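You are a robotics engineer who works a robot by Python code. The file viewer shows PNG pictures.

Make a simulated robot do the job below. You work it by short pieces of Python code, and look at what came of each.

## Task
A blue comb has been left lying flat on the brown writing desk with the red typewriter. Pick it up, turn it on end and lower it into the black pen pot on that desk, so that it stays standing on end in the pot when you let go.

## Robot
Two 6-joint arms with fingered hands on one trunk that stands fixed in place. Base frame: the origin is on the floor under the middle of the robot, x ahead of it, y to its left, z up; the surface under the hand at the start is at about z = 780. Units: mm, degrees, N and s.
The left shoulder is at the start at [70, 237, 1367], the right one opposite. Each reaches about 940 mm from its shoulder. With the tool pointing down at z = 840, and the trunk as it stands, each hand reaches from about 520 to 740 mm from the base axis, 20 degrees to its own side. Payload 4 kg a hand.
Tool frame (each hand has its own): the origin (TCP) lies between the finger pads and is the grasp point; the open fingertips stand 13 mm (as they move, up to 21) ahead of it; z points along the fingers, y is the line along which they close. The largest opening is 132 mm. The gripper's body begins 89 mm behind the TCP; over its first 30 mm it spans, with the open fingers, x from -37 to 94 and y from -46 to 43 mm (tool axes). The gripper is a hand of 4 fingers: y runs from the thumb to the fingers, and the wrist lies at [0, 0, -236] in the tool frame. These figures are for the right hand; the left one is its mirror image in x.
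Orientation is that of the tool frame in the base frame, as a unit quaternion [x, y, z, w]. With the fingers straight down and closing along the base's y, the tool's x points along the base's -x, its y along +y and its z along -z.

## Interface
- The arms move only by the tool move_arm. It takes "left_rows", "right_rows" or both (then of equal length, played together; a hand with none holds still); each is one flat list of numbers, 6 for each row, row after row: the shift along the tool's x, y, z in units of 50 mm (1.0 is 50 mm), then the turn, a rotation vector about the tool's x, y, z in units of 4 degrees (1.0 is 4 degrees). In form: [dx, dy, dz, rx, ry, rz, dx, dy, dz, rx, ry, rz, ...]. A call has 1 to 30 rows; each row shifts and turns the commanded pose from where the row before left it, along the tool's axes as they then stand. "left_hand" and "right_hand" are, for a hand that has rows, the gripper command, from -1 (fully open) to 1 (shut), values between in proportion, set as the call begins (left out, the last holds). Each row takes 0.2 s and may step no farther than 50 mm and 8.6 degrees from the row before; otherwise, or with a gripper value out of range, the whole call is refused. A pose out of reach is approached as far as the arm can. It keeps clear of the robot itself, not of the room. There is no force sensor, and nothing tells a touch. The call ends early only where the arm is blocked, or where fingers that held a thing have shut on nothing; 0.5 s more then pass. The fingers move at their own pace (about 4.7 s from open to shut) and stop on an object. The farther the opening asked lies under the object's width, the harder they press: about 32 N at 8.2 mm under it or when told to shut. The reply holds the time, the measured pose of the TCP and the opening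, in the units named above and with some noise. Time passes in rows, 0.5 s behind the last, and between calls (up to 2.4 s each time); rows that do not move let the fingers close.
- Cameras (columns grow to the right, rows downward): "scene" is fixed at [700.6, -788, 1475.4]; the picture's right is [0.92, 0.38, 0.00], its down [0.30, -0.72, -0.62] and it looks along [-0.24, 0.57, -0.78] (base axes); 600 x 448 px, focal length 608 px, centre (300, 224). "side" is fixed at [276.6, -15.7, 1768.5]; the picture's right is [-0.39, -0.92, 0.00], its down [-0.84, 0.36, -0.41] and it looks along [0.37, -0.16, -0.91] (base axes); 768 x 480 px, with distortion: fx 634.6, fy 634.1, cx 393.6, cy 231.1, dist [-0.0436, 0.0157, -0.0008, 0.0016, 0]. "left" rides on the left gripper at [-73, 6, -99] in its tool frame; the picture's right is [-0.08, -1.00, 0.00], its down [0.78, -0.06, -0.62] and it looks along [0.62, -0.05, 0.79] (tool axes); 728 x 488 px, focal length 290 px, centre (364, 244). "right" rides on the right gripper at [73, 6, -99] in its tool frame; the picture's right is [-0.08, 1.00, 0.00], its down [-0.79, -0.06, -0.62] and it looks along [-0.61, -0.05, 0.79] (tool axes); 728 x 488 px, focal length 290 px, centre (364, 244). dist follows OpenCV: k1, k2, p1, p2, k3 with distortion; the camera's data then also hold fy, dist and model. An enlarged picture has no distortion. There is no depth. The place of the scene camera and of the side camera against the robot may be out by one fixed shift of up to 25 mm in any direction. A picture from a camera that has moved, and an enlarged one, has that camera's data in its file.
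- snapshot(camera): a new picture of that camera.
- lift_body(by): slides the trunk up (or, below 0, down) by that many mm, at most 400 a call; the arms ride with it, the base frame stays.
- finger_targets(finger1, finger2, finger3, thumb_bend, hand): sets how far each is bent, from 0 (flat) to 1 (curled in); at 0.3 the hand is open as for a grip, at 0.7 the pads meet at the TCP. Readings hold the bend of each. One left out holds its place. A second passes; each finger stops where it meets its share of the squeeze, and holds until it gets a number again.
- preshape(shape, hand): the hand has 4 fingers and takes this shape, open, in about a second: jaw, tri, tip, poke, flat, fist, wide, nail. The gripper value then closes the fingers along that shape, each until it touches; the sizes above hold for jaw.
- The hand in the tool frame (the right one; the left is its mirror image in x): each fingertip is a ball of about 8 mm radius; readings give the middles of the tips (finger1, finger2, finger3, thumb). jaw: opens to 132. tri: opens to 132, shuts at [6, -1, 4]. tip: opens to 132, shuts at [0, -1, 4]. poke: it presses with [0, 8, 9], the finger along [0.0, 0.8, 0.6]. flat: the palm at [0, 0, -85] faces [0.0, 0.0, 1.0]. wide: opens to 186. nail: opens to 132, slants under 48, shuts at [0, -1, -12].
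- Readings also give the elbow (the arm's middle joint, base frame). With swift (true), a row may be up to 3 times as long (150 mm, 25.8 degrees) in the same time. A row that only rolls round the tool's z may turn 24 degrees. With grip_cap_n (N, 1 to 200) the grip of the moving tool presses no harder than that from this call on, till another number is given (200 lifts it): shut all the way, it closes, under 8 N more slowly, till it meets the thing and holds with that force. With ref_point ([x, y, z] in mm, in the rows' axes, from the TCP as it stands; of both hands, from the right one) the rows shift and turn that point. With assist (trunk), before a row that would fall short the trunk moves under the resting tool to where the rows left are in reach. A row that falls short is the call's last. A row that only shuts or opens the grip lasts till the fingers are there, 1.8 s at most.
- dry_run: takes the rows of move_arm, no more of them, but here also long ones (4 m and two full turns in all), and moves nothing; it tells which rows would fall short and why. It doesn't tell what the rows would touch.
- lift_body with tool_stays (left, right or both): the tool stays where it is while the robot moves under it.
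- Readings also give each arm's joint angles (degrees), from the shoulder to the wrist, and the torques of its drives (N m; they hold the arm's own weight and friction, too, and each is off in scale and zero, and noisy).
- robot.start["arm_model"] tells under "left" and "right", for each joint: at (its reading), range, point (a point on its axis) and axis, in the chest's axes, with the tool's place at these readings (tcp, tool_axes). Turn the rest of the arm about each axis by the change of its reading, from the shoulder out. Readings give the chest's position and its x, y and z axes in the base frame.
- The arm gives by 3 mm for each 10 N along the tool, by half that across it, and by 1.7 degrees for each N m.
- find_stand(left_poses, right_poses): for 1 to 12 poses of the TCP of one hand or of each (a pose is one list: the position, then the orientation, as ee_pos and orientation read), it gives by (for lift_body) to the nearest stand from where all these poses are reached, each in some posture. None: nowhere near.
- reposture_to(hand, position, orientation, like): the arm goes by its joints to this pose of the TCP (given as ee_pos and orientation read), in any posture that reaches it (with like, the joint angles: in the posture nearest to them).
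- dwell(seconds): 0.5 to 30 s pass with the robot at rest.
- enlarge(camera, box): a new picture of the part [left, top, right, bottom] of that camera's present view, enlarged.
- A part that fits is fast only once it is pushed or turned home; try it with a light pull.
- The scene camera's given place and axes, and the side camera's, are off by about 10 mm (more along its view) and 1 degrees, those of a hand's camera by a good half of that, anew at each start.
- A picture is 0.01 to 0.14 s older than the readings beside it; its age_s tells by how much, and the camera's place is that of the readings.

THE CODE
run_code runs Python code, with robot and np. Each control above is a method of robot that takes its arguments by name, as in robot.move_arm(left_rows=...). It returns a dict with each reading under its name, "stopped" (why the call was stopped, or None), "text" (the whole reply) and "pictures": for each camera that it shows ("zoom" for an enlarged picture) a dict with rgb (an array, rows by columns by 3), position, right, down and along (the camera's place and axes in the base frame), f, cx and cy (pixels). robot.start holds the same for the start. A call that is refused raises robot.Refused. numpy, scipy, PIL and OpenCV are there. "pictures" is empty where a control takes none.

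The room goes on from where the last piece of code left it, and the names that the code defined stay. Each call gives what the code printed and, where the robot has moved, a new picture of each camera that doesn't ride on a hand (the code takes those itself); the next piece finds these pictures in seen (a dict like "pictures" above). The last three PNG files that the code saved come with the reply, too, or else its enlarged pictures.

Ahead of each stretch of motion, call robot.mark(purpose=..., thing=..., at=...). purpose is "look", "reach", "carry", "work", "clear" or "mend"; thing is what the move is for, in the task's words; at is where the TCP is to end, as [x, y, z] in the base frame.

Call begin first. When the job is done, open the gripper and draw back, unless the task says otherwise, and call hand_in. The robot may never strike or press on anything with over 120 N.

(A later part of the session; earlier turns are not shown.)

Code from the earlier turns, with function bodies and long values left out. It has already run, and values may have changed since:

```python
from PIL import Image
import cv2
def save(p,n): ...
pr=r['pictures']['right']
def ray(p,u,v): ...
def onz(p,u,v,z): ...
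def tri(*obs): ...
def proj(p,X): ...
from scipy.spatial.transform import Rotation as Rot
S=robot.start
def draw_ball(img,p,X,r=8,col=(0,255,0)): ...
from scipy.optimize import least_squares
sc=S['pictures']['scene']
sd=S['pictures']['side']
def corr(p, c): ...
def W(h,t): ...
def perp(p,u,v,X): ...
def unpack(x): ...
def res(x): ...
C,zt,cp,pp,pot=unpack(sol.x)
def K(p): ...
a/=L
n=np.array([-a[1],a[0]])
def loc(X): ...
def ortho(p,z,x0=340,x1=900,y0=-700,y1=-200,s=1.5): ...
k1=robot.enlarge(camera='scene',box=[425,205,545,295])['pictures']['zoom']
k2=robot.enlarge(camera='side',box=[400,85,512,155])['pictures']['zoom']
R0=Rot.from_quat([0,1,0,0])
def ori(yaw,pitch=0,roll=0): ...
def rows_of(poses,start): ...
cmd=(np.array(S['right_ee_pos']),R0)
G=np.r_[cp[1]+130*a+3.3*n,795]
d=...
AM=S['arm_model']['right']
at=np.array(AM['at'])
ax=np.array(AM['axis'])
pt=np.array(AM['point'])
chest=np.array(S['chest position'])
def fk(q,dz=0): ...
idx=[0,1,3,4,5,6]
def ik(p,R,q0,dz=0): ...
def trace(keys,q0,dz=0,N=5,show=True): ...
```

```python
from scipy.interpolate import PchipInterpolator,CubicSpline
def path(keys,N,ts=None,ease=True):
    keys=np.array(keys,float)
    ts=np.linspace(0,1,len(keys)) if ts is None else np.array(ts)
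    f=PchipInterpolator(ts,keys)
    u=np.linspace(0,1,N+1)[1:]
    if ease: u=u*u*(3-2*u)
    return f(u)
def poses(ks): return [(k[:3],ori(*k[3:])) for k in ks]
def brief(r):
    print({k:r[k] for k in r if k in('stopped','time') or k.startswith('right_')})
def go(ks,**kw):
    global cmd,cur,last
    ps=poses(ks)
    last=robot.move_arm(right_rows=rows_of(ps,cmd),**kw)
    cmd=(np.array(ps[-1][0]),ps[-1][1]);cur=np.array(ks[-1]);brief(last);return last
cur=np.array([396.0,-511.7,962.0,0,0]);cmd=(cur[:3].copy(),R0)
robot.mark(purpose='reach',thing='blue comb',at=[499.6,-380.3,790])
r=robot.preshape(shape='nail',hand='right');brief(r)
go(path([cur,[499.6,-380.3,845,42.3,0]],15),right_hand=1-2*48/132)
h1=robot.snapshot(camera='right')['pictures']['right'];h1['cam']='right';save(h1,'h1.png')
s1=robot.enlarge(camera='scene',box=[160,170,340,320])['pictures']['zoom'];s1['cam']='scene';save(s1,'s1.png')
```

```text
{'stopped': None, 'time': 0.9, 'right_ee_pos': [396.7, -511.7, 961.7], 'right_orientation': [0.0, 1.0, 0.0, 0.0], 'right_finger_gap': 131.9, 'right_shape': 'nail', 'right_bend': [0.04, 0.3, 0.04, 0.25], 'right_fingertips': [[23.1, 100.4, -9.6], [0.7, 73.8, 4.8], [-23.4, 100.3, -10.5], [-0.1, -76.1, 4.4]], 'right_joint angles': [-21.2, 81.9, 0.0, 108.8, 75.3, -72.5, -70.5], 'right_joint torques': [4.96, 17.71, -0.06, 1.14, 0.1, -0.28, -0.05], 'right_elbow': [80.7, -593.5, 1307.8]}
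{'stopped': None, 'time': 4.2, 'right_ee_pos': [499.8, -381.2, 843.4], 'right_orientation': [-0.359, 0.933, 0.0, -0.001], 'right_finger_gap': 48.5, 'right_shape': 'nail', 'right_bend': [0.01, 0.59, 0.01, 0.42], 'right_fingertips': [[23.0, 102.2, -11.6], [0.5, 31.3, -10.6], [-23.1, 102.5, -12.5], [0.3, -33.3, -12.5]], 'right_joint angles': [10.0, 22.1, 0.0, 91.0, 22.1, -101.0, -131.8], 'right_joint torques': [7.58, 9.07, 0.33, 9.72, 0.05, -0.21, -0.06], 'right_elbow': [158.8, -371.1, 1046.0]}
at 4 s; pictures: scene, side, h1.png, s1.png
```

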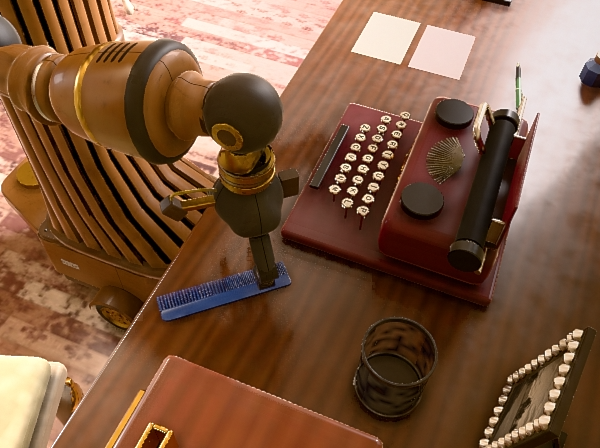

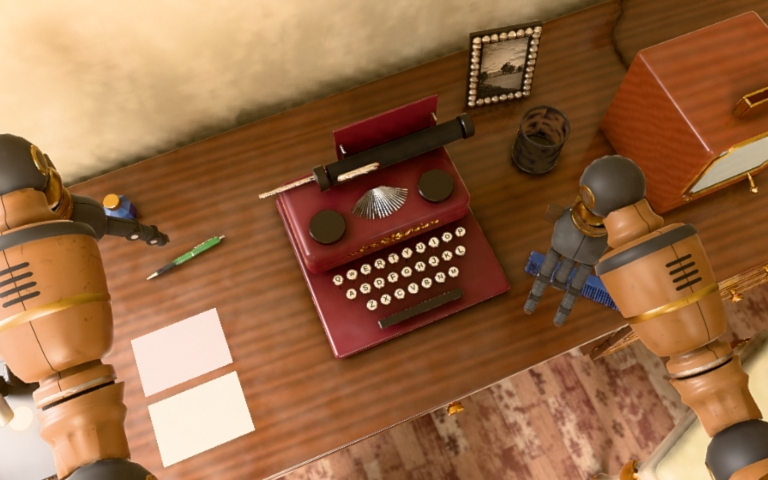

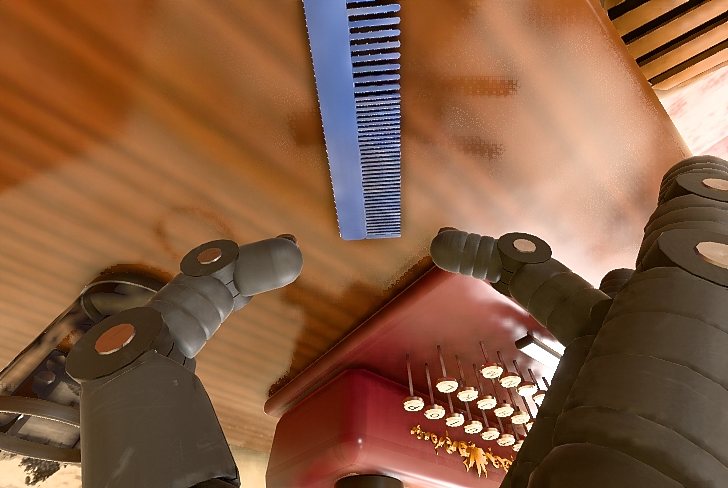

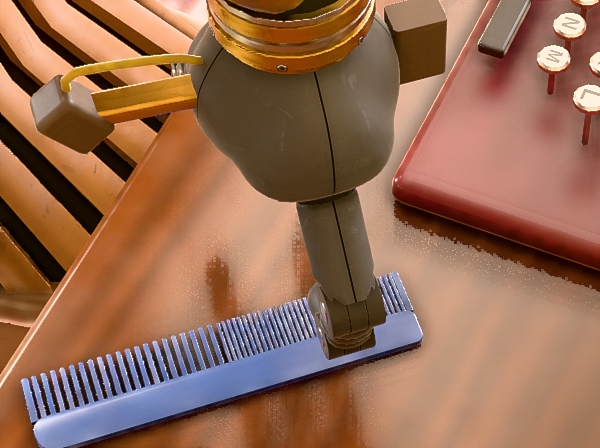

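```python
h2=robot.enlarge(camera='right',box=[220,85,520,300])['pictures']['zoom'];h2['cam']='right'
def TW(t,r=None):
    r=r or last
    return np.array(r['right_ee_pos'])+Rot.from_quat(r['right_orientation']).apply(np.array(t,float))
def WT(X,r=None):
    r=r or last
    return Rot.from_quat(r['right_orientation']).inv().apply(np.array(X,float)-np.array(r['right_ee_pos']))
img=h2['rgb'].copy()
for t in ([0,31.3,-10.6],[0,-33.3,-12.5]): draw_ball(img,K(h2),TW(t))
P=[proj(K(h2),np.r_[cp[1]+s*a+w*n,zt+4.5]) for s,w in[(60,-16.8),(174,-16.8),(174,23.4),(60,23.4)]]
cv2.polylines(img,[np.round(P).astype(np.int32)],True,(0,255,0),1)
for c in cp: cv2.circle(img,tuple(np.round(proj(K(h2),np.r_[c,zt+4.5])).astype(int).tolist()),3,(255,0,0),1)
Image.fromarray(img).save('h2o.png');save(h2,'h2.png')
print(WT(h2['position']),WT(h1['position']))
```

```text
[  73.8    5.8 -100.9] [  73.8    5.8 -100.9]
at 4 s; pictures: h2o.png, h2.png
```

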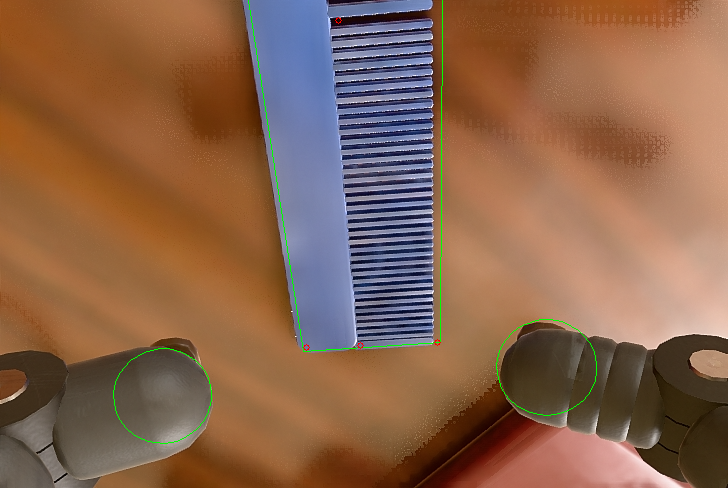

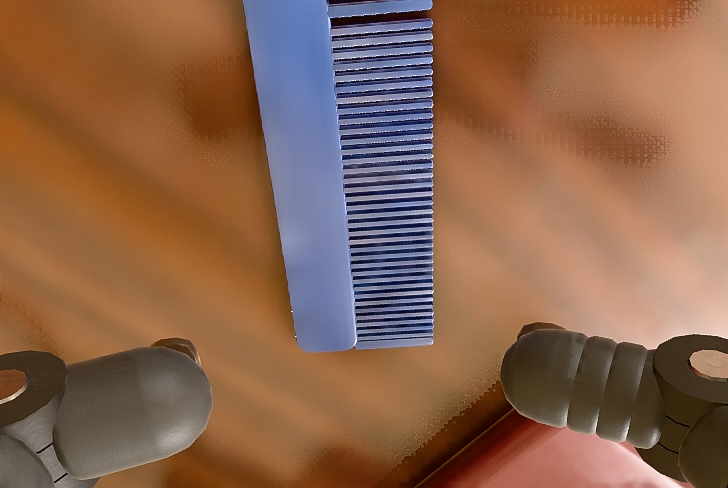

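```python
def handcam(p,r=None):
    q=dict(p);q['position']=TW([73.3,5.9,-99.3],r);return K(q)
for u,v in [(243,0),(268,170),(294,335),(433,22),(434,170),(434,342)]:
    print(WT(onz(K(h2),u,v,zt+4.5)),WT(onz(handcam(h2),u,v,zt+4.5)))
print(fk(np.array(last['right_joint angles']))[0],last['chest position'])
r2=robot.snapshot(camera='right');print(r2.keys())
```

```text
[ 47.6 -20.8  58.6] [ 47.4 -20.4  58.6]
[ 10.7 -21.2  58.5] [ 10.8 -20.8  58.5]
[-38.9 -21.2  58.4] [-38.2 -20.8  58.4]
[40.4 19.  58.6] [40.3 19.  58.6]
[ 7.6 19.3 58.5] [ 7.8 19.3 58.5]
[-44.3  19.3  58.4] [-43.7  19.3  58.4]
[ 499.  -381.4  845.5] [0.3, -0.0, 1366.7]
dict_keys(['stopped', 'text', 'taken', 'pictures'])
at 4 s; pictures: none, as the robot has not moved
```

```python
robot.mark(purpose='reach',thing='blue comb',at=[499.6,-380.3,779])
go([[499.6,-380.3,z,42.3,0] for z in (838,825,810,797,788,783,780.5,779.5)])
h3=robot.enlarge(camera='right',box=[220,130,520,330])['pictures']['zoom'];h3['cam']='right';save(h3,'h3.png')
s2=robot.enlarge(camera='scene',box=[220,240,320,315])['pictures']['zoom'];s2['cam']='scene';save(s2,'s2.png')
print(fk(np.array(last['right_joint angles']))[0])
```

```text
{'stopped': None, 'time': 6.0, 'right_ee_pos': [500.1, -379.7, 779.3], 'right_orientation': [-0.359, 0.933, -0.001, -0.001], 'right_finger_gap': 48.5, 'right_shape': 'nail', 'right_bend': [0.01, 0.59, 0.01, 0.42], 'right_fingertips': [[23.0, 102.2, -11.6], [0.5, 31.3, -10.6], [-23.1, 102.5, -12.5], [0.3, -33.3, -12.5]], 'right_joint angles': [9.7, 18.8, 0.0, 81.0, 18.5, -91.3, -134.9], 'right_joint torques': [7.74, 8.16, 0.54, 9.49, 0.12, -0.26, -0.13], 'right_elbow': [158.4, -353.5, 1038.8]}
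[ 498.6 -379.6  778.9]
at 6 s; pictures: scene, side, h3.png, s2.png
```

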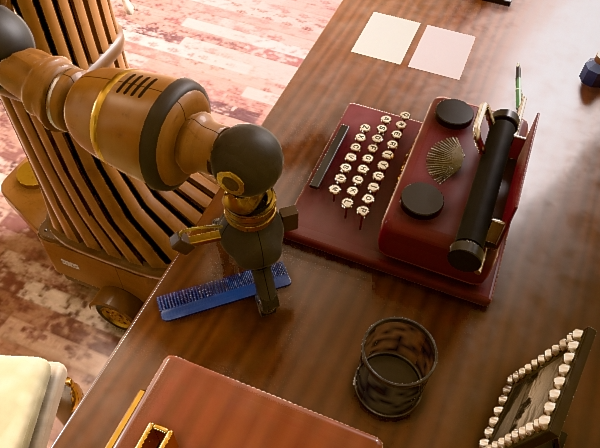

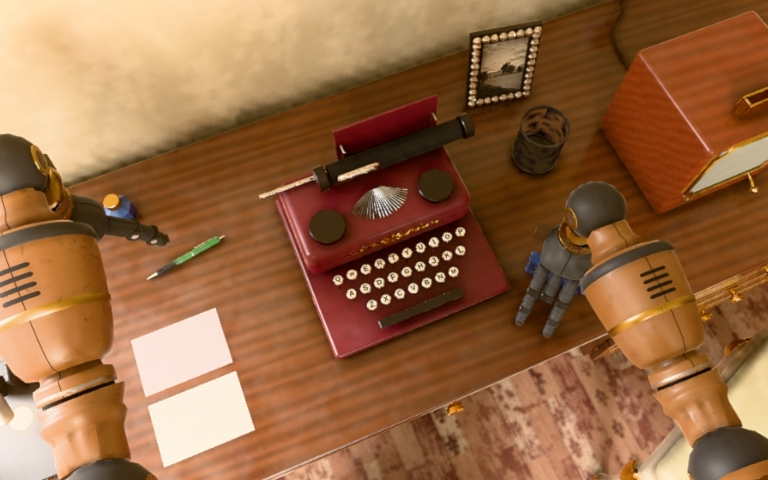

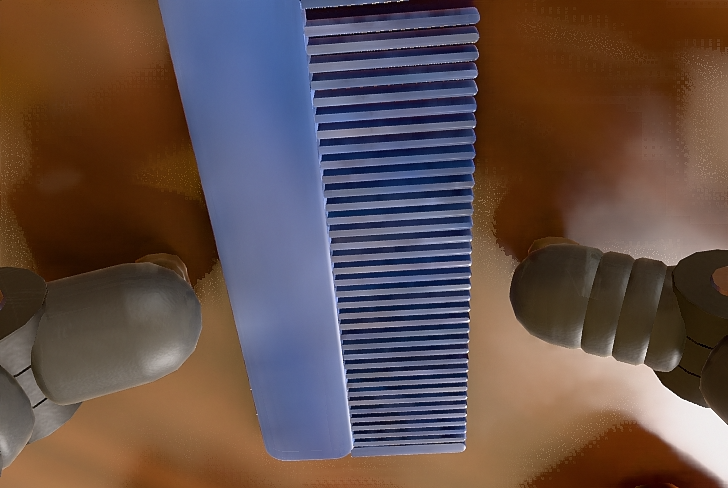

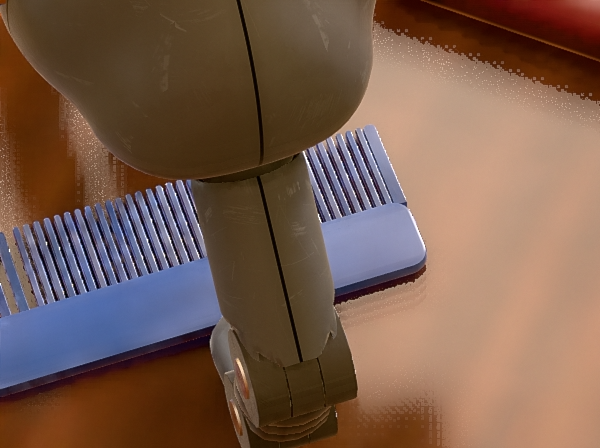

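```python
print(WT(h3['position']))
for z in (785,783,781):
    print(z,[WT(onz(handcam(h3),u,v,z)) for u,v in [(160,3),(218,250),(258,425),(479,15),(473,240),(467,448)]])
img=h3['rgb'].copy()
for t in ([0,31.3,-10.6],[0,-33.3,-12.5]): draw_ball(img,handcam(h3),TW(t))
Image.fromarray(img).save('h3o.png')
```

```text
[ 73.5   6.4 -99.1]
785 [array([ 45.3, -21.3,  -5.6]), array([  7.5, -21.3,  -5.7]), array([-33.9, -21.5,  -5.8]), array([40.8, 18.3, -5.6]), array([ 6.6, 18.6, -5.7]), array([-43.6,  18.9,  -5.8])]
783 [array([ 44.7, -21.9,  -3.6]), array([  6.1, -21.9,  -3.7]), array([-36.2, -22. ,  -3.8]), array([40.2, 18.6, -3.6]), array([ 5.1, 18.9, -3.7]), array([-46.1,  19.2,  -3.8])]
781 [array([ 44.2, -22.5,  -1.6]), array([  4.7, -22.4,  -1.7]), array([-38.5, -22.6,  -1.8]), array([39.6, 18.9, -1.6]), array([ 3.7, 19.2, -1.7]), array([-48.6,  19.5,  -1.8])]
at 6 s; pictures: h3o.png
```

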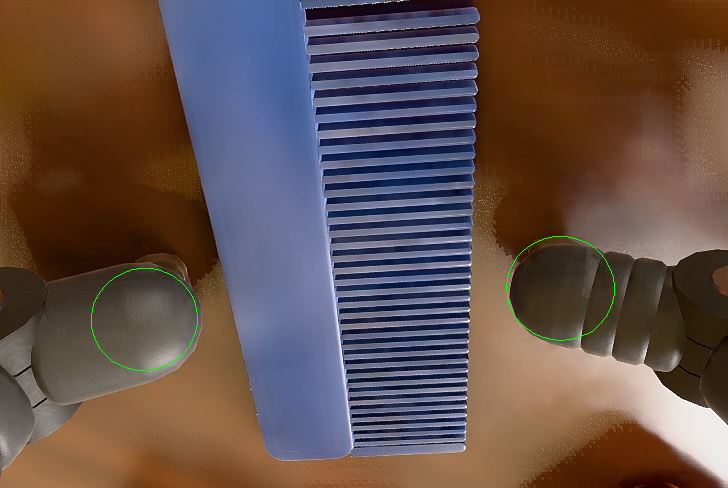

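```python
robot.mark(purpose='reach',thing='blue comb',at=[499.6,-380.3,776.5])
go([[499.6,-380.3,776.3,42.3,0]])
print(fk(np.array(last['right_joint angles']))[0])
```

```text
{'stopped': None, 'time': 6.6, 'right_ee_pos': [498.1, -379.9, 777.4], 'right_orientation': [-0.359, 0.933, -0.001, -0.001], 'right_finger_gap': 48.6, 'right_shape': 'nail', 'right_bend': [0.01, 0.59, 0.01, 0.42], 'right_fingertips': [[23.0, 102.2, -11.6], [0.5, 31.3, -10.6], [-23.1, 102.5, -12.5], [0.3, -33.3, -12.5]], 'right_joint angles': [9.7, 18.8, 0.0, 80.6, 18.5, -91.0, -135.1], 'right_joint torques': [7.49, 6.75, 0.15, 7.72, -0.06, 0.04, -0.11], 'right_elbow': [158.4, -353.5, 1038.8]}
[ 498.  -380.3  776.7]
at 7 s; pictures: scene, side
```

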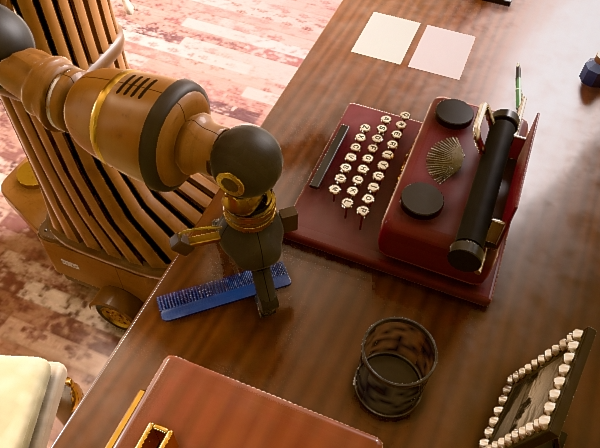

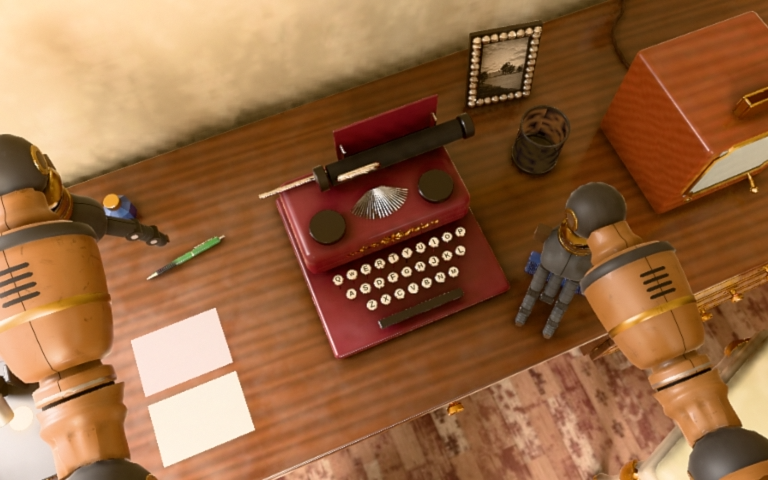

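```python
robot.mark(purpose='reach',thing='blue comb',at=[499.6,-380.3,776.5])
go([cur],right_hand=1,grip_cap_n=8)
h4=robot.enlarge(camera='right',box=[220,130,520,330])['pictures']['zoom'];h4['cam']='right';save(h4,'h4.png')
print(last['text'])
```

```text
{'stopped': None, 'time': 8.1, 'right_ee_pos': [499.1, -378.5, 778.3], 'right_orientation': [-0.36, 0.933, 0.004, -0.002], 'right_finger_gap': 33.5, 'right_shape': 'nail', 'right_bend': [0.06, 0.66, 0.06, 0.46], 'right_fingertips': [[22.0, 98.4, -7.2], [-0.3, 23.5, -11.0], [-23.2, 98.7, -8.2], [-0.1, -28.6, -12.8]], 'right_joint angles': [9.9, 18.9, 0.0, 80.4, 19.0, -91.3, -135.1], 'right_joint torques': [7.46, 8.45, -0.35, 8.21, -0.32, 0.07, -0.13], 'right_elbow': [157.5, -354.3, 1039.8]}
time: 8.1
left_ee_pos: [697.4, 237.6, 984.3]
left_orientation: [0.0, 1.0, 0.0, 0.0]
left_finger_gap: 131.8
left_shape: jaw
left_bend: [0.3, 0.3, 0.3, 0.3]
left_fingertips: [[-23.2, 74.2, 5.1], [-0.6, 75.1, 5.4], [23.5, 73.4, 5.0], [-0.2, -76.2, 4.1]]
left_joint angles: [49.2, 0.0, 0.0, 56.8, 0.0, -106.0, 90.0]
left_joint torques: [16.95, 0.62, 0.23, 7.42, -0.16, -0.02, 0.22]
left_elbow: [360.0, 236.2, 1157.3]
right_ee_pos: [499.1, -378.5, 778.3]
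right_orientation: [-0.36, 0.933, 0.004, -0.002]
right_finger_gap: 33.5
right_shape: nail
right_bend: [0.06, 0.66, 0.06, 0.46]
right_fingertips: [[22.0, 98.4, -7.2], [-0.3, 23.5, -11.0], [-23.2, 98.7, -8.2], [-0.1, -28.6, -12.8]]
right_joint angles: [9.9, 18.9, 0.0, 80.4, 19.0, -91.3, -135.1]
right_joint torques: [7.46, 8.45, -0.35, 8.21, -0.32, 0.07, -0.13]
right_elbow: [157.5, -354.3, 1039.8]
right joints allow a turn about the tool's z of: [300.0, -30.0]
trunk travel left (down, up): [-850.0, 90.0]
chest position: [-0.8, 0.7, 1367.2]
chest axes: [[1.0, 0.0002, 0.0004], [-0.0002, 1.0, -0.0005], [-0.0004, 0.0005, 1.0]]
at 8 s; pictures: scene, side, h4.png
```

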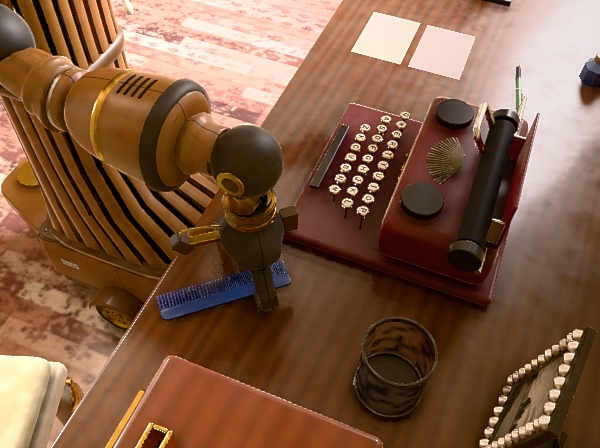

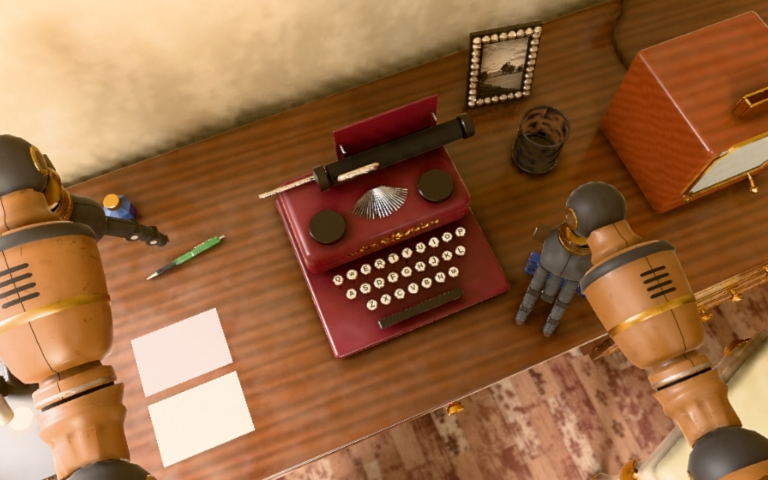

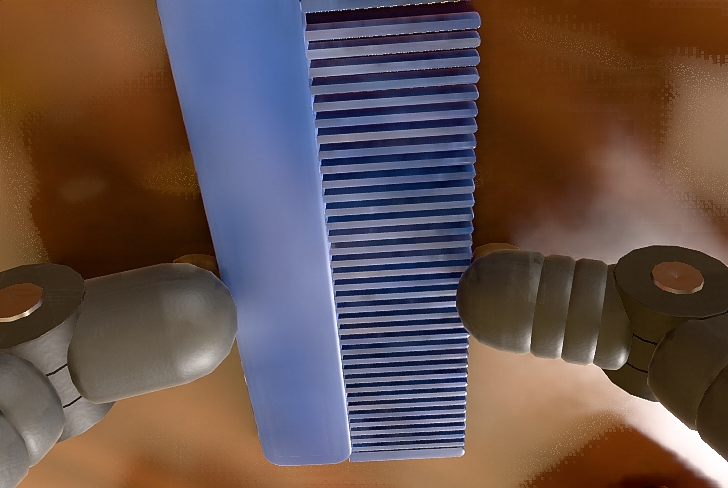

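```python
robot.mark(purpose='carry',thing='blue comb',at=[499.6,-380.3,830])
go([[499.6,-380.3,z,42.3,0] for z in (782,790,798,806,814,822,830)])
h5=robot.snapshot(camera='right')['pictures']['right'];h5['cam']='right';save(h5,'h5.png')
s3=robot.enlarge(camera='scene',box=[130,200,310,335])['pictures']['zoom'];s3['cam']='scene';save(s3,'s3.png')
h6=robot.enlarge(camera='right',box=[220,130,520,330])['pictures']['zoom'];h6['cam']='right';save(h6,'h6.png')
```

```text
{'stopped': None, 'time': 9.9, 'right_ee_pos': [499.5, -380.6, 828.8], 'right_orientation': [-0.36, 0.933, -0.001, 0.0], 'right_finger_gap': 32.4, 'right_shape': 'nail', 'right_bend': [0.23, 0.65, 0.25, 0.47], 'right_fingertips': [[23.2, 80.8, 3.4], [-0.3, 23.5, -11.0], [-23.2, 79.6, 3.9], [0.1, -26.2, -11.8]], 'right_joint angles': [9.7, 21.3, 0.0, 89.0, 21.1, -98.7, -132.4], 'right_joint torques': [8.79, 7.64, 0.74, 9.74, 0.2, -0.29, -0.04], 'right_elbow': [157.2, -368.1, 1043.1]}
at 10 s; pictures: scene, side, h5.png, s3.png, h6.png
```

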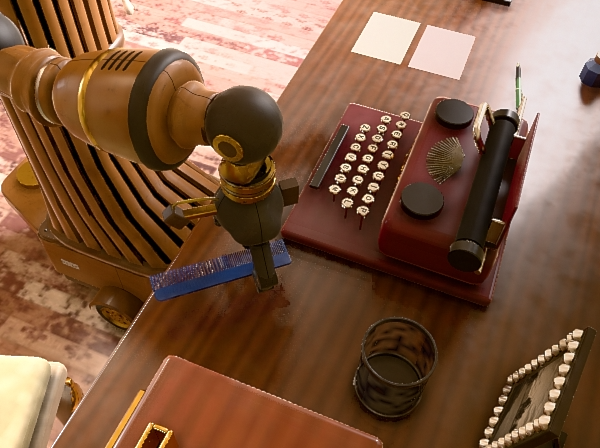

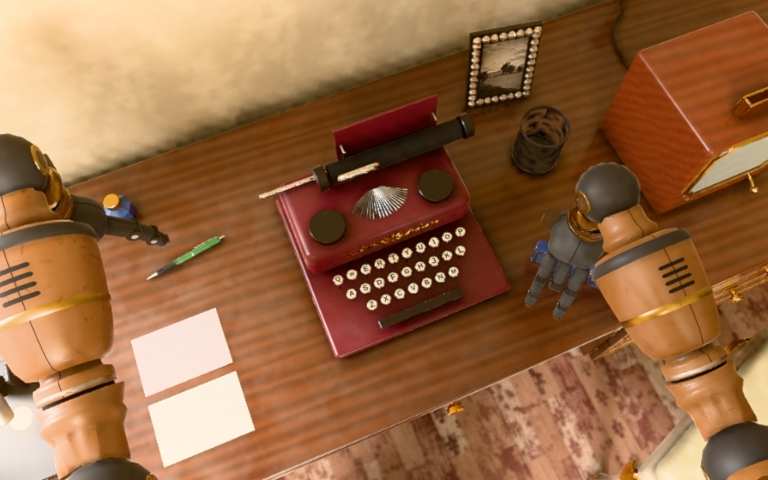

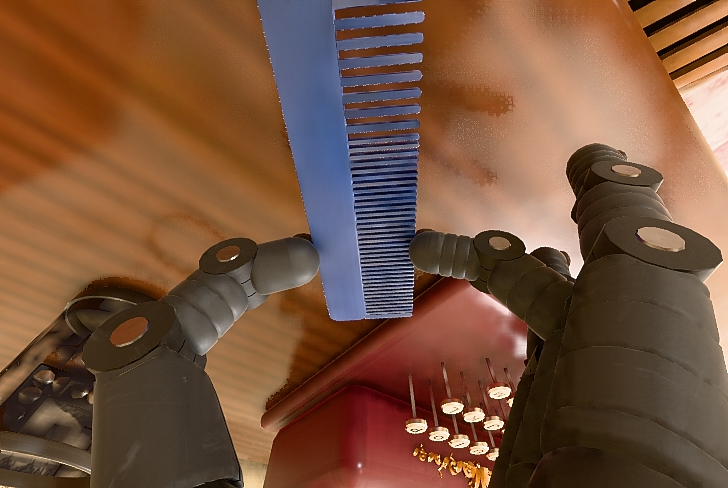

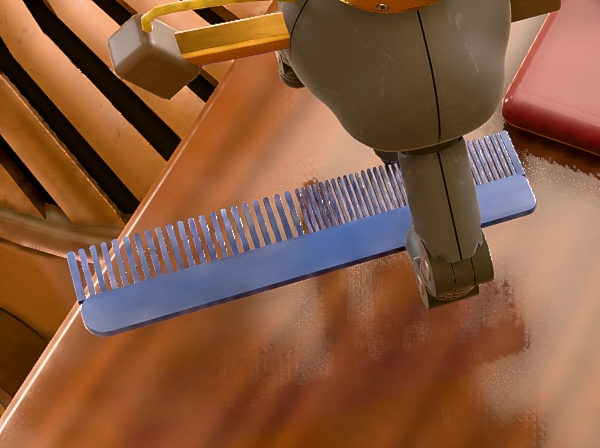

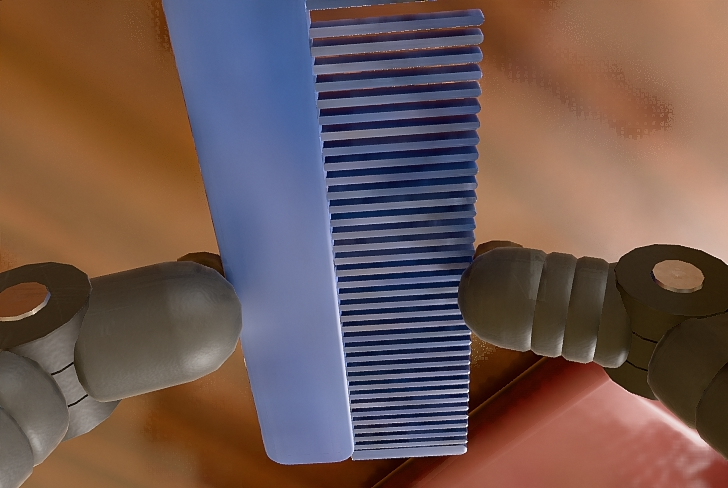

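```python
psi=-28;d=np.array([np.cos(np.radians(psi)),np.sin(np.radians(psi)),0])
Bt=np.array([131,-1,-4.])
B=np.r_[pot[:2],783]+7*d
F=B-ori(psi,80).apply(Bt);print(F)
ks=path([cur,[548,-395,940,18,26],[642,-430,1022,-8,55],[F[0],F[1],1032,psi,80]],23)
q=np.array(last['right_joint angles'])
for k in ks:
    q,e=ik(k[:3],ori(*k[3:]),q);b=k[:3]+ori(*k[3:]).apply(Bt)
    print(k,q,'end',b,round(np.linalg.norm(b[:2]-pot[:2])),'wrist',fk(q)[2][5])
print(robot.dry_run(right_rows=rows_of(poses(list(ks)+[np.r_[F,psi,80],np.r_[F-110*d+[0,0,60],psi,80]]),cmd))['text'])
```

```text
[ 737.2 -468.5  911.3]
[ 500.  -380.4  832.    41.9    0.4] [   9.7   21.5    0.    89.2   21.8  -98.7 -132.2] end [ 403.2 -468.6  835.1] 304 wrist [ 498.7 -381.5 1068.3]
[ 501.4 -380.6  837.9   40.8    1.6] [   9.4   22.4    0.    90.3   23.5  -98.5 -130.5] end [ 402.8 -467.   838.3] 305 wrist [ 496.4 -384.9 1074.1]
[ 503.7 -381.2  847.1   39.     3.5] [   8.9   23.9    0.    91.9   26.2  -97.9 -127.9] end [ 402.6 -464.4  843.2] 305 wrist [ 492.6 -390.2 1083. ]
[ 507.4 -382.2  859.1   36.6    6. ] [   8.3   25.9    0.    93.8   29.6  -96.8 -124.4] end [ 403.1 -460.9  849.4] 304 wrist [ 487.5 -396.9 1094.1]
[ 512.5 -383.6  873.4   33.7    9.1] [   7.4   28.3    0.    96.    33.5  -94.9 -120. ] end [ 404.9 -456.5  856.6] 302 wrist [ 481.3 -404.4 1106.7]
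[ 519.3 -385.7  889.4   30.2   12.8] [   6.5   31.     0.    98.3   37.4  -92.  -115.1] end [ 408.7 -451.3  864.3] 298 wrist [ 474.  -412.1 1119.8]
[ 527.8 -388.4  906.5   26.3   17. ] [   5.3   34.     0.   100.7   40.8  -88.2 -109.6] end [ 414.9 -445.4  872.1] 292 wrist [ 465.9 -419.  1132.5]
[ 537.8 -391.7  924.1   22.1   21.5] [   4.    36.9    0.   103.    43.4  -83.4 -103.7] end [ 423.9 -439.   879.8] 283 wrist [ 457.3 -424.3 1143.9]
[ 549.2 -395.4  941.8   17.5   26.5] [  2.5  39.6   0.  105.3  44.5 -77.9 -97.5] end [ 436.  -432.2  886.9] 272 wrist [ 448.6 -427.2 1153.2]
[ 563.6 -400.4  960.8   12.6   31.9] [  1.4  41.6   0.  107.2  43.7 -72.2 -90.9] end [ 453.2 -426.   895. ] 255 wrist [ 441.7 -427.6 1161.4]
[ 581.4 -406.9  980.9    7.3   37.6] [  1.   42.5   0.  108.7  40.6 -67.1 -84.1] end [ 476.3 -421.4  904.1] 233 wrist [ 438.2 -425.3 1168. ]
[ 601.2 -414.3  999.4    2.1   43.5] [  1.4  41.8   0.  109.3  35.2 -62.9 -77.9] end [ 503.5 -418.8  912.1] 206 wrist [ 438.6 -420.1 1170.8]
[ 621.3 -422.  1013.7   -3.    49.2] [  2.3  39.4   0.  109.   28.  -59.4 -72.8] end [ 532.7 -418.4  917.2] 178 wrist [ 442.7 -412.6 1168.1]
[ 640.2 -429.3 1021.6   -7.6   54.5] [  3.5  35.9   0.  107.6  19.9 -55.8 -68.8] end [ 561.5 -419.8  917.3] 149 wrist [ 449.5 -403.9 1158.8]
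[ 657.5 -436.  1024.8  -11.6   59.3] [  4.7  32.    0.  105.3  11.6 -52.  -65.5] end [ 588.5 -422.9  914.1] 122 wrist [ 458.4 -395.  1145.2]
[ 673.8 -442.5 1027.3  -15.3   63.8] [  6.2  28.3   0.  102.5   3.4 -48.1 -62. ] end [ 614.3 -427.2  911.5] 96 wrist [ 469.3 -386.4 1131.5]
[ 688.9 -448.6 1029.2  -18.6   67.8] [  7.9  25.1   0.   99.2  -4.7 -44.3 -58.1] end [ 638.2 -432.6  909.4] 72 wrist [ 481.4 -378.8 1118.3]
[ 702.5 -454.1 1030.5  -21.4   71.4] [  9.7  22.4   0.   95.7 -12.6 -40.9 -53.7] end [ 659.6 -438.3  907.6] 50 wrist [ 494.  -372.4 1106. ]
[ 714.2 -458.9 1031.3  -23.7   74.3] [ 11.4  20.3   0.   92.3 -20.1 -37.9 -49. ] end [ 677.9 -444.   906.3] 31 wrist [ 505.9 -367.3 1095. ]
[ 723.8 -462.9 1031.8  -25.6   76.7] [ 12.9  18.7   0.   89.1 -26.8 -35.7 -44.3] end [ 692.8 -449.1  905.2] 15 wrist [ 516.3 -363.6 1085.9]
[ 731.1 -465.9 1032.   -26.9   78.5] [ 14.2  17.6   0.   86.6 -32.3 -34.1 -40.2] end [ 703.9 -453.2  904.4] 3 wrist [ 524.6 -361.1 1078.9]
[ 735.7 -467.8 1032.   -27.7   79.6] [ 15.   17.    0.   84.9 -35.9 -33.1 -37.4] end [ 710.8 -455.9  903.9] 4 wrist [ 529.9 -359.7 1074.5]
[ 737.2 -468.5 1032.   -28.    80. ] [ 15.3  16.8   0.   84.3 -37.2 -32.8 -36.3] end [ 713.2 -456.8  903.7] 7 wrist [ 531.8 -359.2 1073. ]
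every row is in reach
right fingertips at the last pose, as now bent (base frame): [[677.0, -345.0, 948.0], [642.0, -390.0, 973.0], [684.0, -351.0, 993.0], [617.0, -435.0, 973.0]]
at 10 s; pictures: scene, side
```

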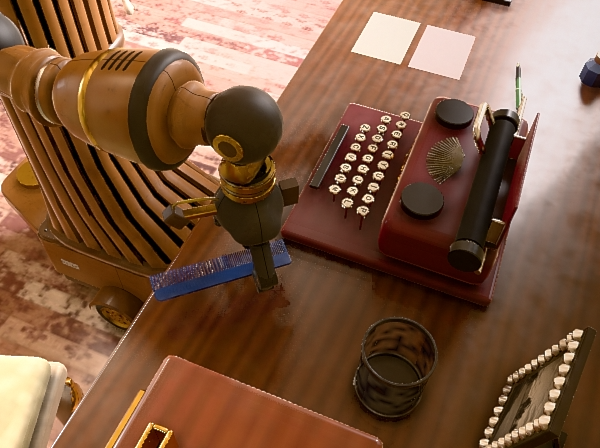

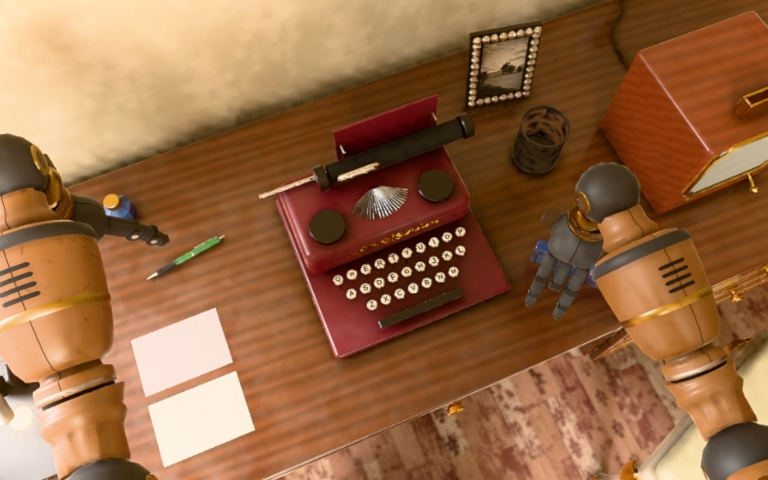

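```python
robot.mark(purpose='carry',thing='blue comb',at=[float(F[0]),float(F[1]),1032])
go(ks)
s4=robot.enlarge(camera='scene',box=[290,200,560,430])['pictures']['zoom'];s4['cam']='scene';save(s4,'s4.png')
d4=robot.enlarge(camera='side',box=[470,30,690,190])['pictures']['zoom'];d4['cam']='side';save(d4,'d4.png')
h7=robot.snapshot(camera='right')['pictures']['right'];h7['cam']='right';save(h7,'h7.png')
```

```text
{'stopped': 'stopped in row 10 (right hand): the held thing left the tool; the commanded pose is now the measured one', 'time': 12.2, 'right_ee_pos': [556.7, -398.2, 953.7], 'right_orientation': [-0.121, 0.958, 0.034, 0.256], 'right_finger_gap': 17.4, 'right_shape': 'nail', 'right_bend': [0.08, 0.72, 0.07, 0.53], 'right_fingertips': [[22.7, 96.1, -6.7], [-0.2, 14.4, -12.5], [-23.3, 97.1, -7.6], [0.0, -19.6, -12.8]], 'right_joint angles': [1.5, 41.2, 0.0, 106.6, 44.5, -74.1, -93.4], 'right_joint torques': [5.89, 13.36, 0.45, 8.64, 0.3, 0.17, -0.23], 'right_elbow': [110.7, -474.3, 1098.6]}
at 13 s; pictures: scene, side, s4.png, d4.png, h7.png
```

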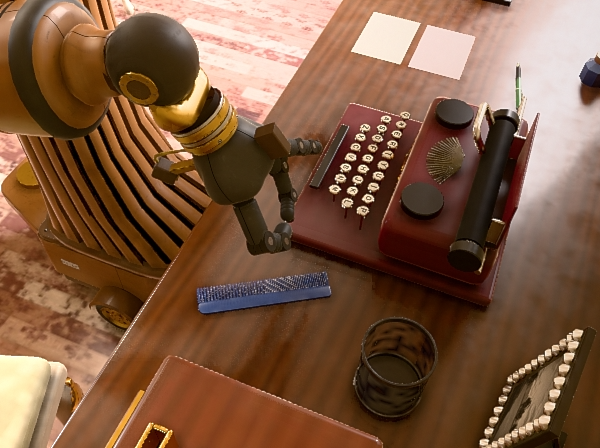

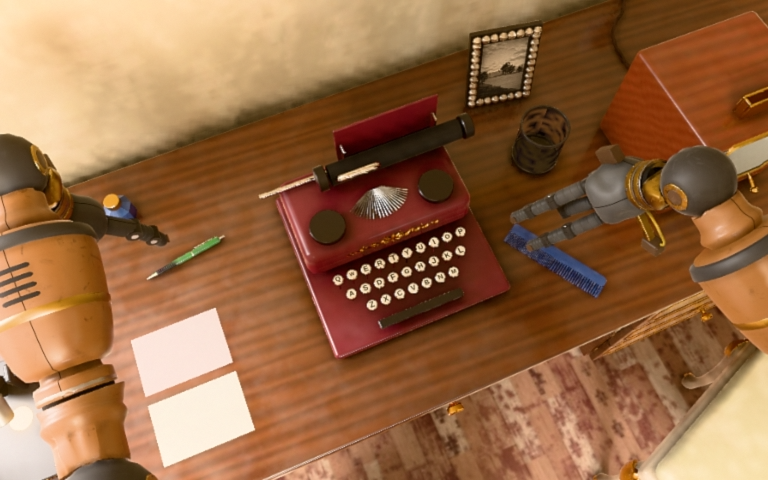

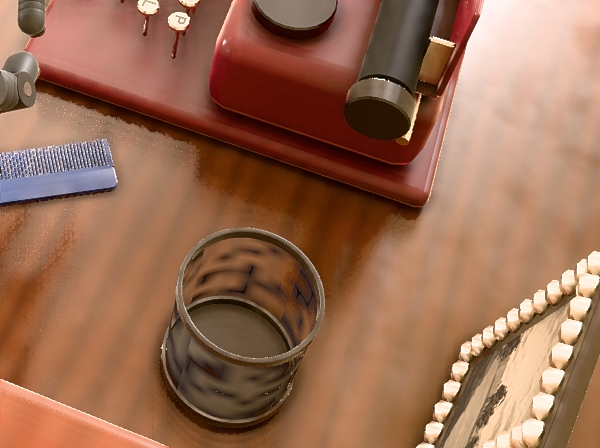

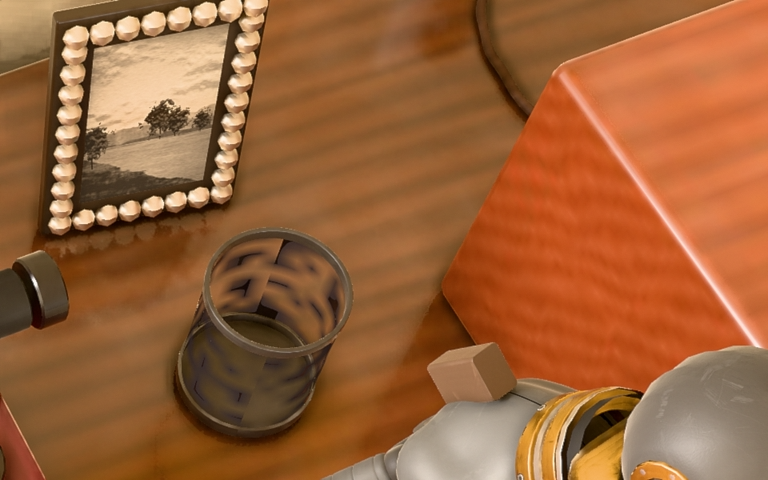

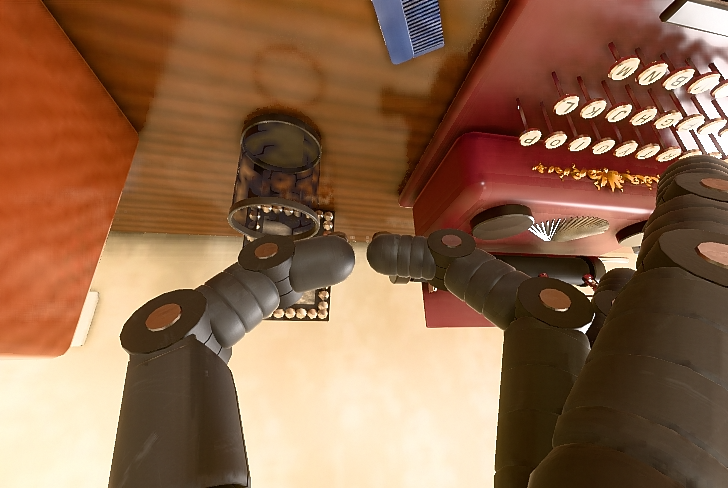

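```python
print(last['text'])
s5=robot.enlarge(camera='scene',box=[180,235,340,350])['pictures']['zoom'];s5['cam']='scene';save(s5,'s5.png')
d5=robot.enlarge(camera='side',box=[490,210,690,345])['pictures']['zoom'];d5['cam']='side';save(d5,'d5.png')
l5=robot.enlarge(camera='left',box=[488,310,728,488])['pictures']['zoom'];l5['cam']='left';save(l5,'l5.png')
```

```text
time: 12.2
left_ee_pos: [698.1, 237.8, 985.7]
left_orientation: [0.0, 1.0, 0.0, 0.0]
left_finger_gap: 131.8
left_shape: jaw
left_bend: [0.3, 0.3, 0.3, 0.3]
left_fingertips: [[-23.2, 74.2, 5.1], [-0.6, 75.1, 5.4], [23.5, 73.4, 5.0], [-0.2, -76.2, 4.1]]
left_joint angles: [49.2, 0.0, 0.0, 56.8, 0.0, -106.0, 90.0]
left_joint torques: [16.62, 0.54, 0.05, 7.61, -0.16, 0.01, 0.23]
left_elbow: [360.0, 236.2, 1157.3]
right_ee_pos: [556.7, -398.2, 953.7]
right_orientation: [-0.121, 0.958, 0.034, 0.256]
right_finger_gap: 17.4
right_shape: nail
right_bend: [0.08, 0.72, 0.07, 0.53]
right_fingertips: [[22.7, 96.1, -6.7], [-0.2, 14.4, -12.5], [-23.3, 97.1, -7.6], [0.0, -19.6, -12.8]]
right_joint angles: [1.5, 41.2, 0.0, 106.6, 44.5, -74.1, -93.4]
right_joint torques: [5.89, 13.36, 0.45, 8.64, 0.3, 0.17, -0.23]
right_elbow: [110.7, -474.3, 1098.6]
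right joints allow a turn about the tool's z of: [260.0, -70.0]
trunk travel left (down, up): [-850.0, 90.0]
chest position: [0.8, -0.2, 1368.3]
chest axes: [[1.0, 0.0002, -0.0002], [-0.0002, 1.0, 0.0001], [0.0002, -0.0001, 1.0]]
stopped in row 10 (right hand): the held thing left the tool; the commanded pose is now the measured one
at 13 s; pictures: s5.png, d5.png, l5.png
```

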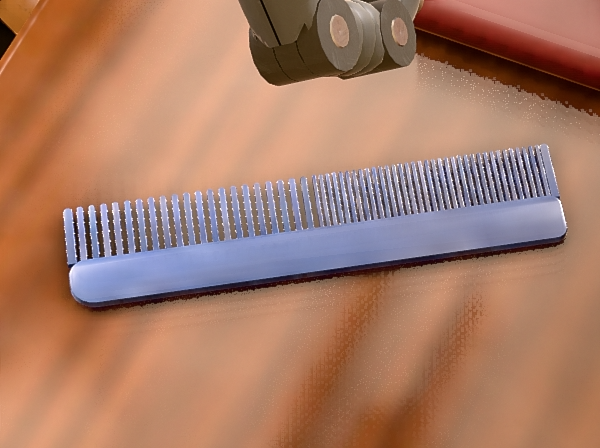

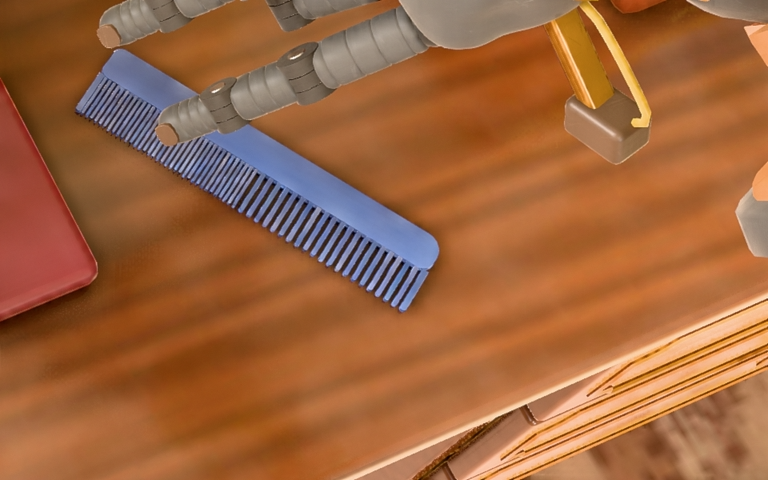

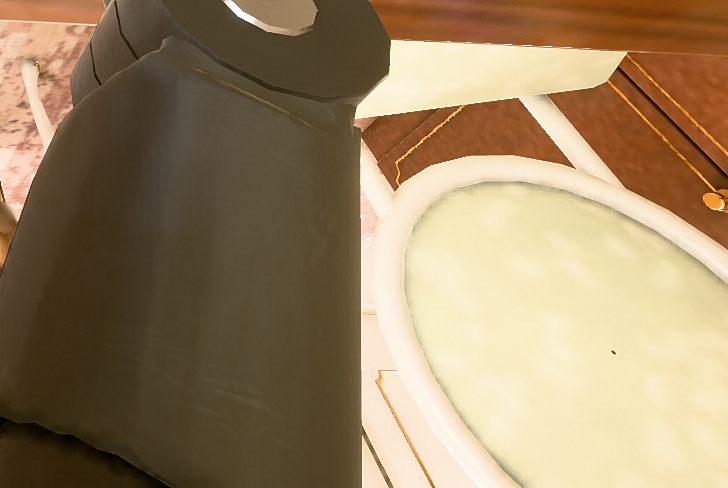

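```python
for nm,o in {'notch coarse':[(s5,70,264),(d5,430,269)],'notch fine':[(s5,558,197),(d5,102,70)],'tooth coarse':[(s5,66,210),(d5,403,311)],'tooth fine':[(s5,546,145),(d5,76,110)]}.items():
    print(nm,[onz(K(p),u,v,784.5) for p,u,v in o])
print('hand',onz(K(h7),414,58,784.5),onz(K(h7),444,47,784.5))
print('edge',[onz(K(p),u,v,778) for p,u,v in [(d5,360,478),(d5,760,303),(pr,100,115),(pr,430,84),(pr,700,62),(sc,50,447),(sc,165,272),(sc,260,126)]])
print('seat',tri((K(sd),633,462),(K(sc),66,366)),[onz(K(sd),u,v,470) for u,v in [(633,462),(700,397),(767,330)]],onz(K(sc),66,366,470),onz(K(sc),0,355,470))
print('seat rear',[onz(K(l5),u,v,480) for u,v in [(605,82),(535,95),(360,118)]])
for u,v in [(500,160),(375,260),(430,430),(728,250),(640,400)]:
    print([onz(K(l5),u,v,z) for z in (550,650,750,850)])
print('knob',tri((K(sd),455,408),(K(pr),715,45)),tri((K(sd),735,296),(K(pr),48,100)))
e1=robot.enlarge(camera='side',box=[500,270,768,480])['pictures']['zoom'];e1['cam']='side';save(e1,'e1.png')
```

```text
notch coarse [array([ 444.3, -440.4,  784.5]), array([ 445.4, -442.7,  784.5])]
notch fine [array([ 592.2, -349. ,  784.5]), array([ 593.1, -349.4,  784.5])]
tooth coarse [array([ 432.7, -421.4,  784.5]), array([ 432.7, -421.1,  784.5])]
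tooth fine [array([ 580.5, -329.8,  784.5]), array([ 579.5, -328.7,  784.5])]
hand [ 594.5 -346.7  784.5] [ 582.8 -327.3  784.5]
edge [array([ 373.7, -367.1,  778. ]), array([ 372.9, -576.7,  778. ]), array([ 375.5, -754.4,  778. ]), array([ 373.1, -456.2,  778. ]), array([ 373.8, -238. ,  778. ]), array([ 374.7, -667.1,  778. ]), array([ 376.6, -411.4,  778. ]), array([377.4, -96.9, 778. ])]
seat (array([ 151.9, -476. ,  422. ]), [7.5, 7.5]) [array([ 162.4, -454.5,  470. ]), array([ 215.7, -643.7,  470. ]), array([ 276.3, -851.7,  470. ])] [ 170.4 -492.9  470. ] [  50.3 -519.8  470. ]
seat rear [array([ -78. , -990.6,  480. ]), array([-113.8, -919.6,  480. ]), array([-185.3, -716.2,  480. ])]
[array([-158.9, -846.5,  550. ]), array([  16.1, -642. ,  650. ]), array([ 191.1, -437.5,  750. ]), array([ 366., -233.,  850.])]
[array([-463.2, -860.1,  550. ]), array([-230.6, -653. ,  650. ]), array([   1.9, -445.9,  750. ]), array([ 234.5, -238.8,  850. ])]
[array([-1313.6, -1505.1,   550. ]), array([ -920.1, -1175.9,   650. ]), array([-526.6, -846.8,  750. ]), array([-133.1, -517.6,  850. ])]
[array([ -392.1, -1379. ,   550. ]), array([ -173. , -1073.7,   650. ]), array([  46.1, -768.4,  750. ]), array([ 265.2, -463.1,  850. ])]
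[array([-1080.9, -1813.4,   550. ]), array([ -731.4, -1425.9,   650. ]), array([ -382. , -1038.4,   750. ]), array([ -32.5, -650.9,  850. ])]
knob (array([ 373.2, -150.8,  693.6]), [0.5, 0.5]) (array([ 315.8, -378. , 1183.3]), [4.4, 4.4])
at 13 s; pictures: e1.png
```

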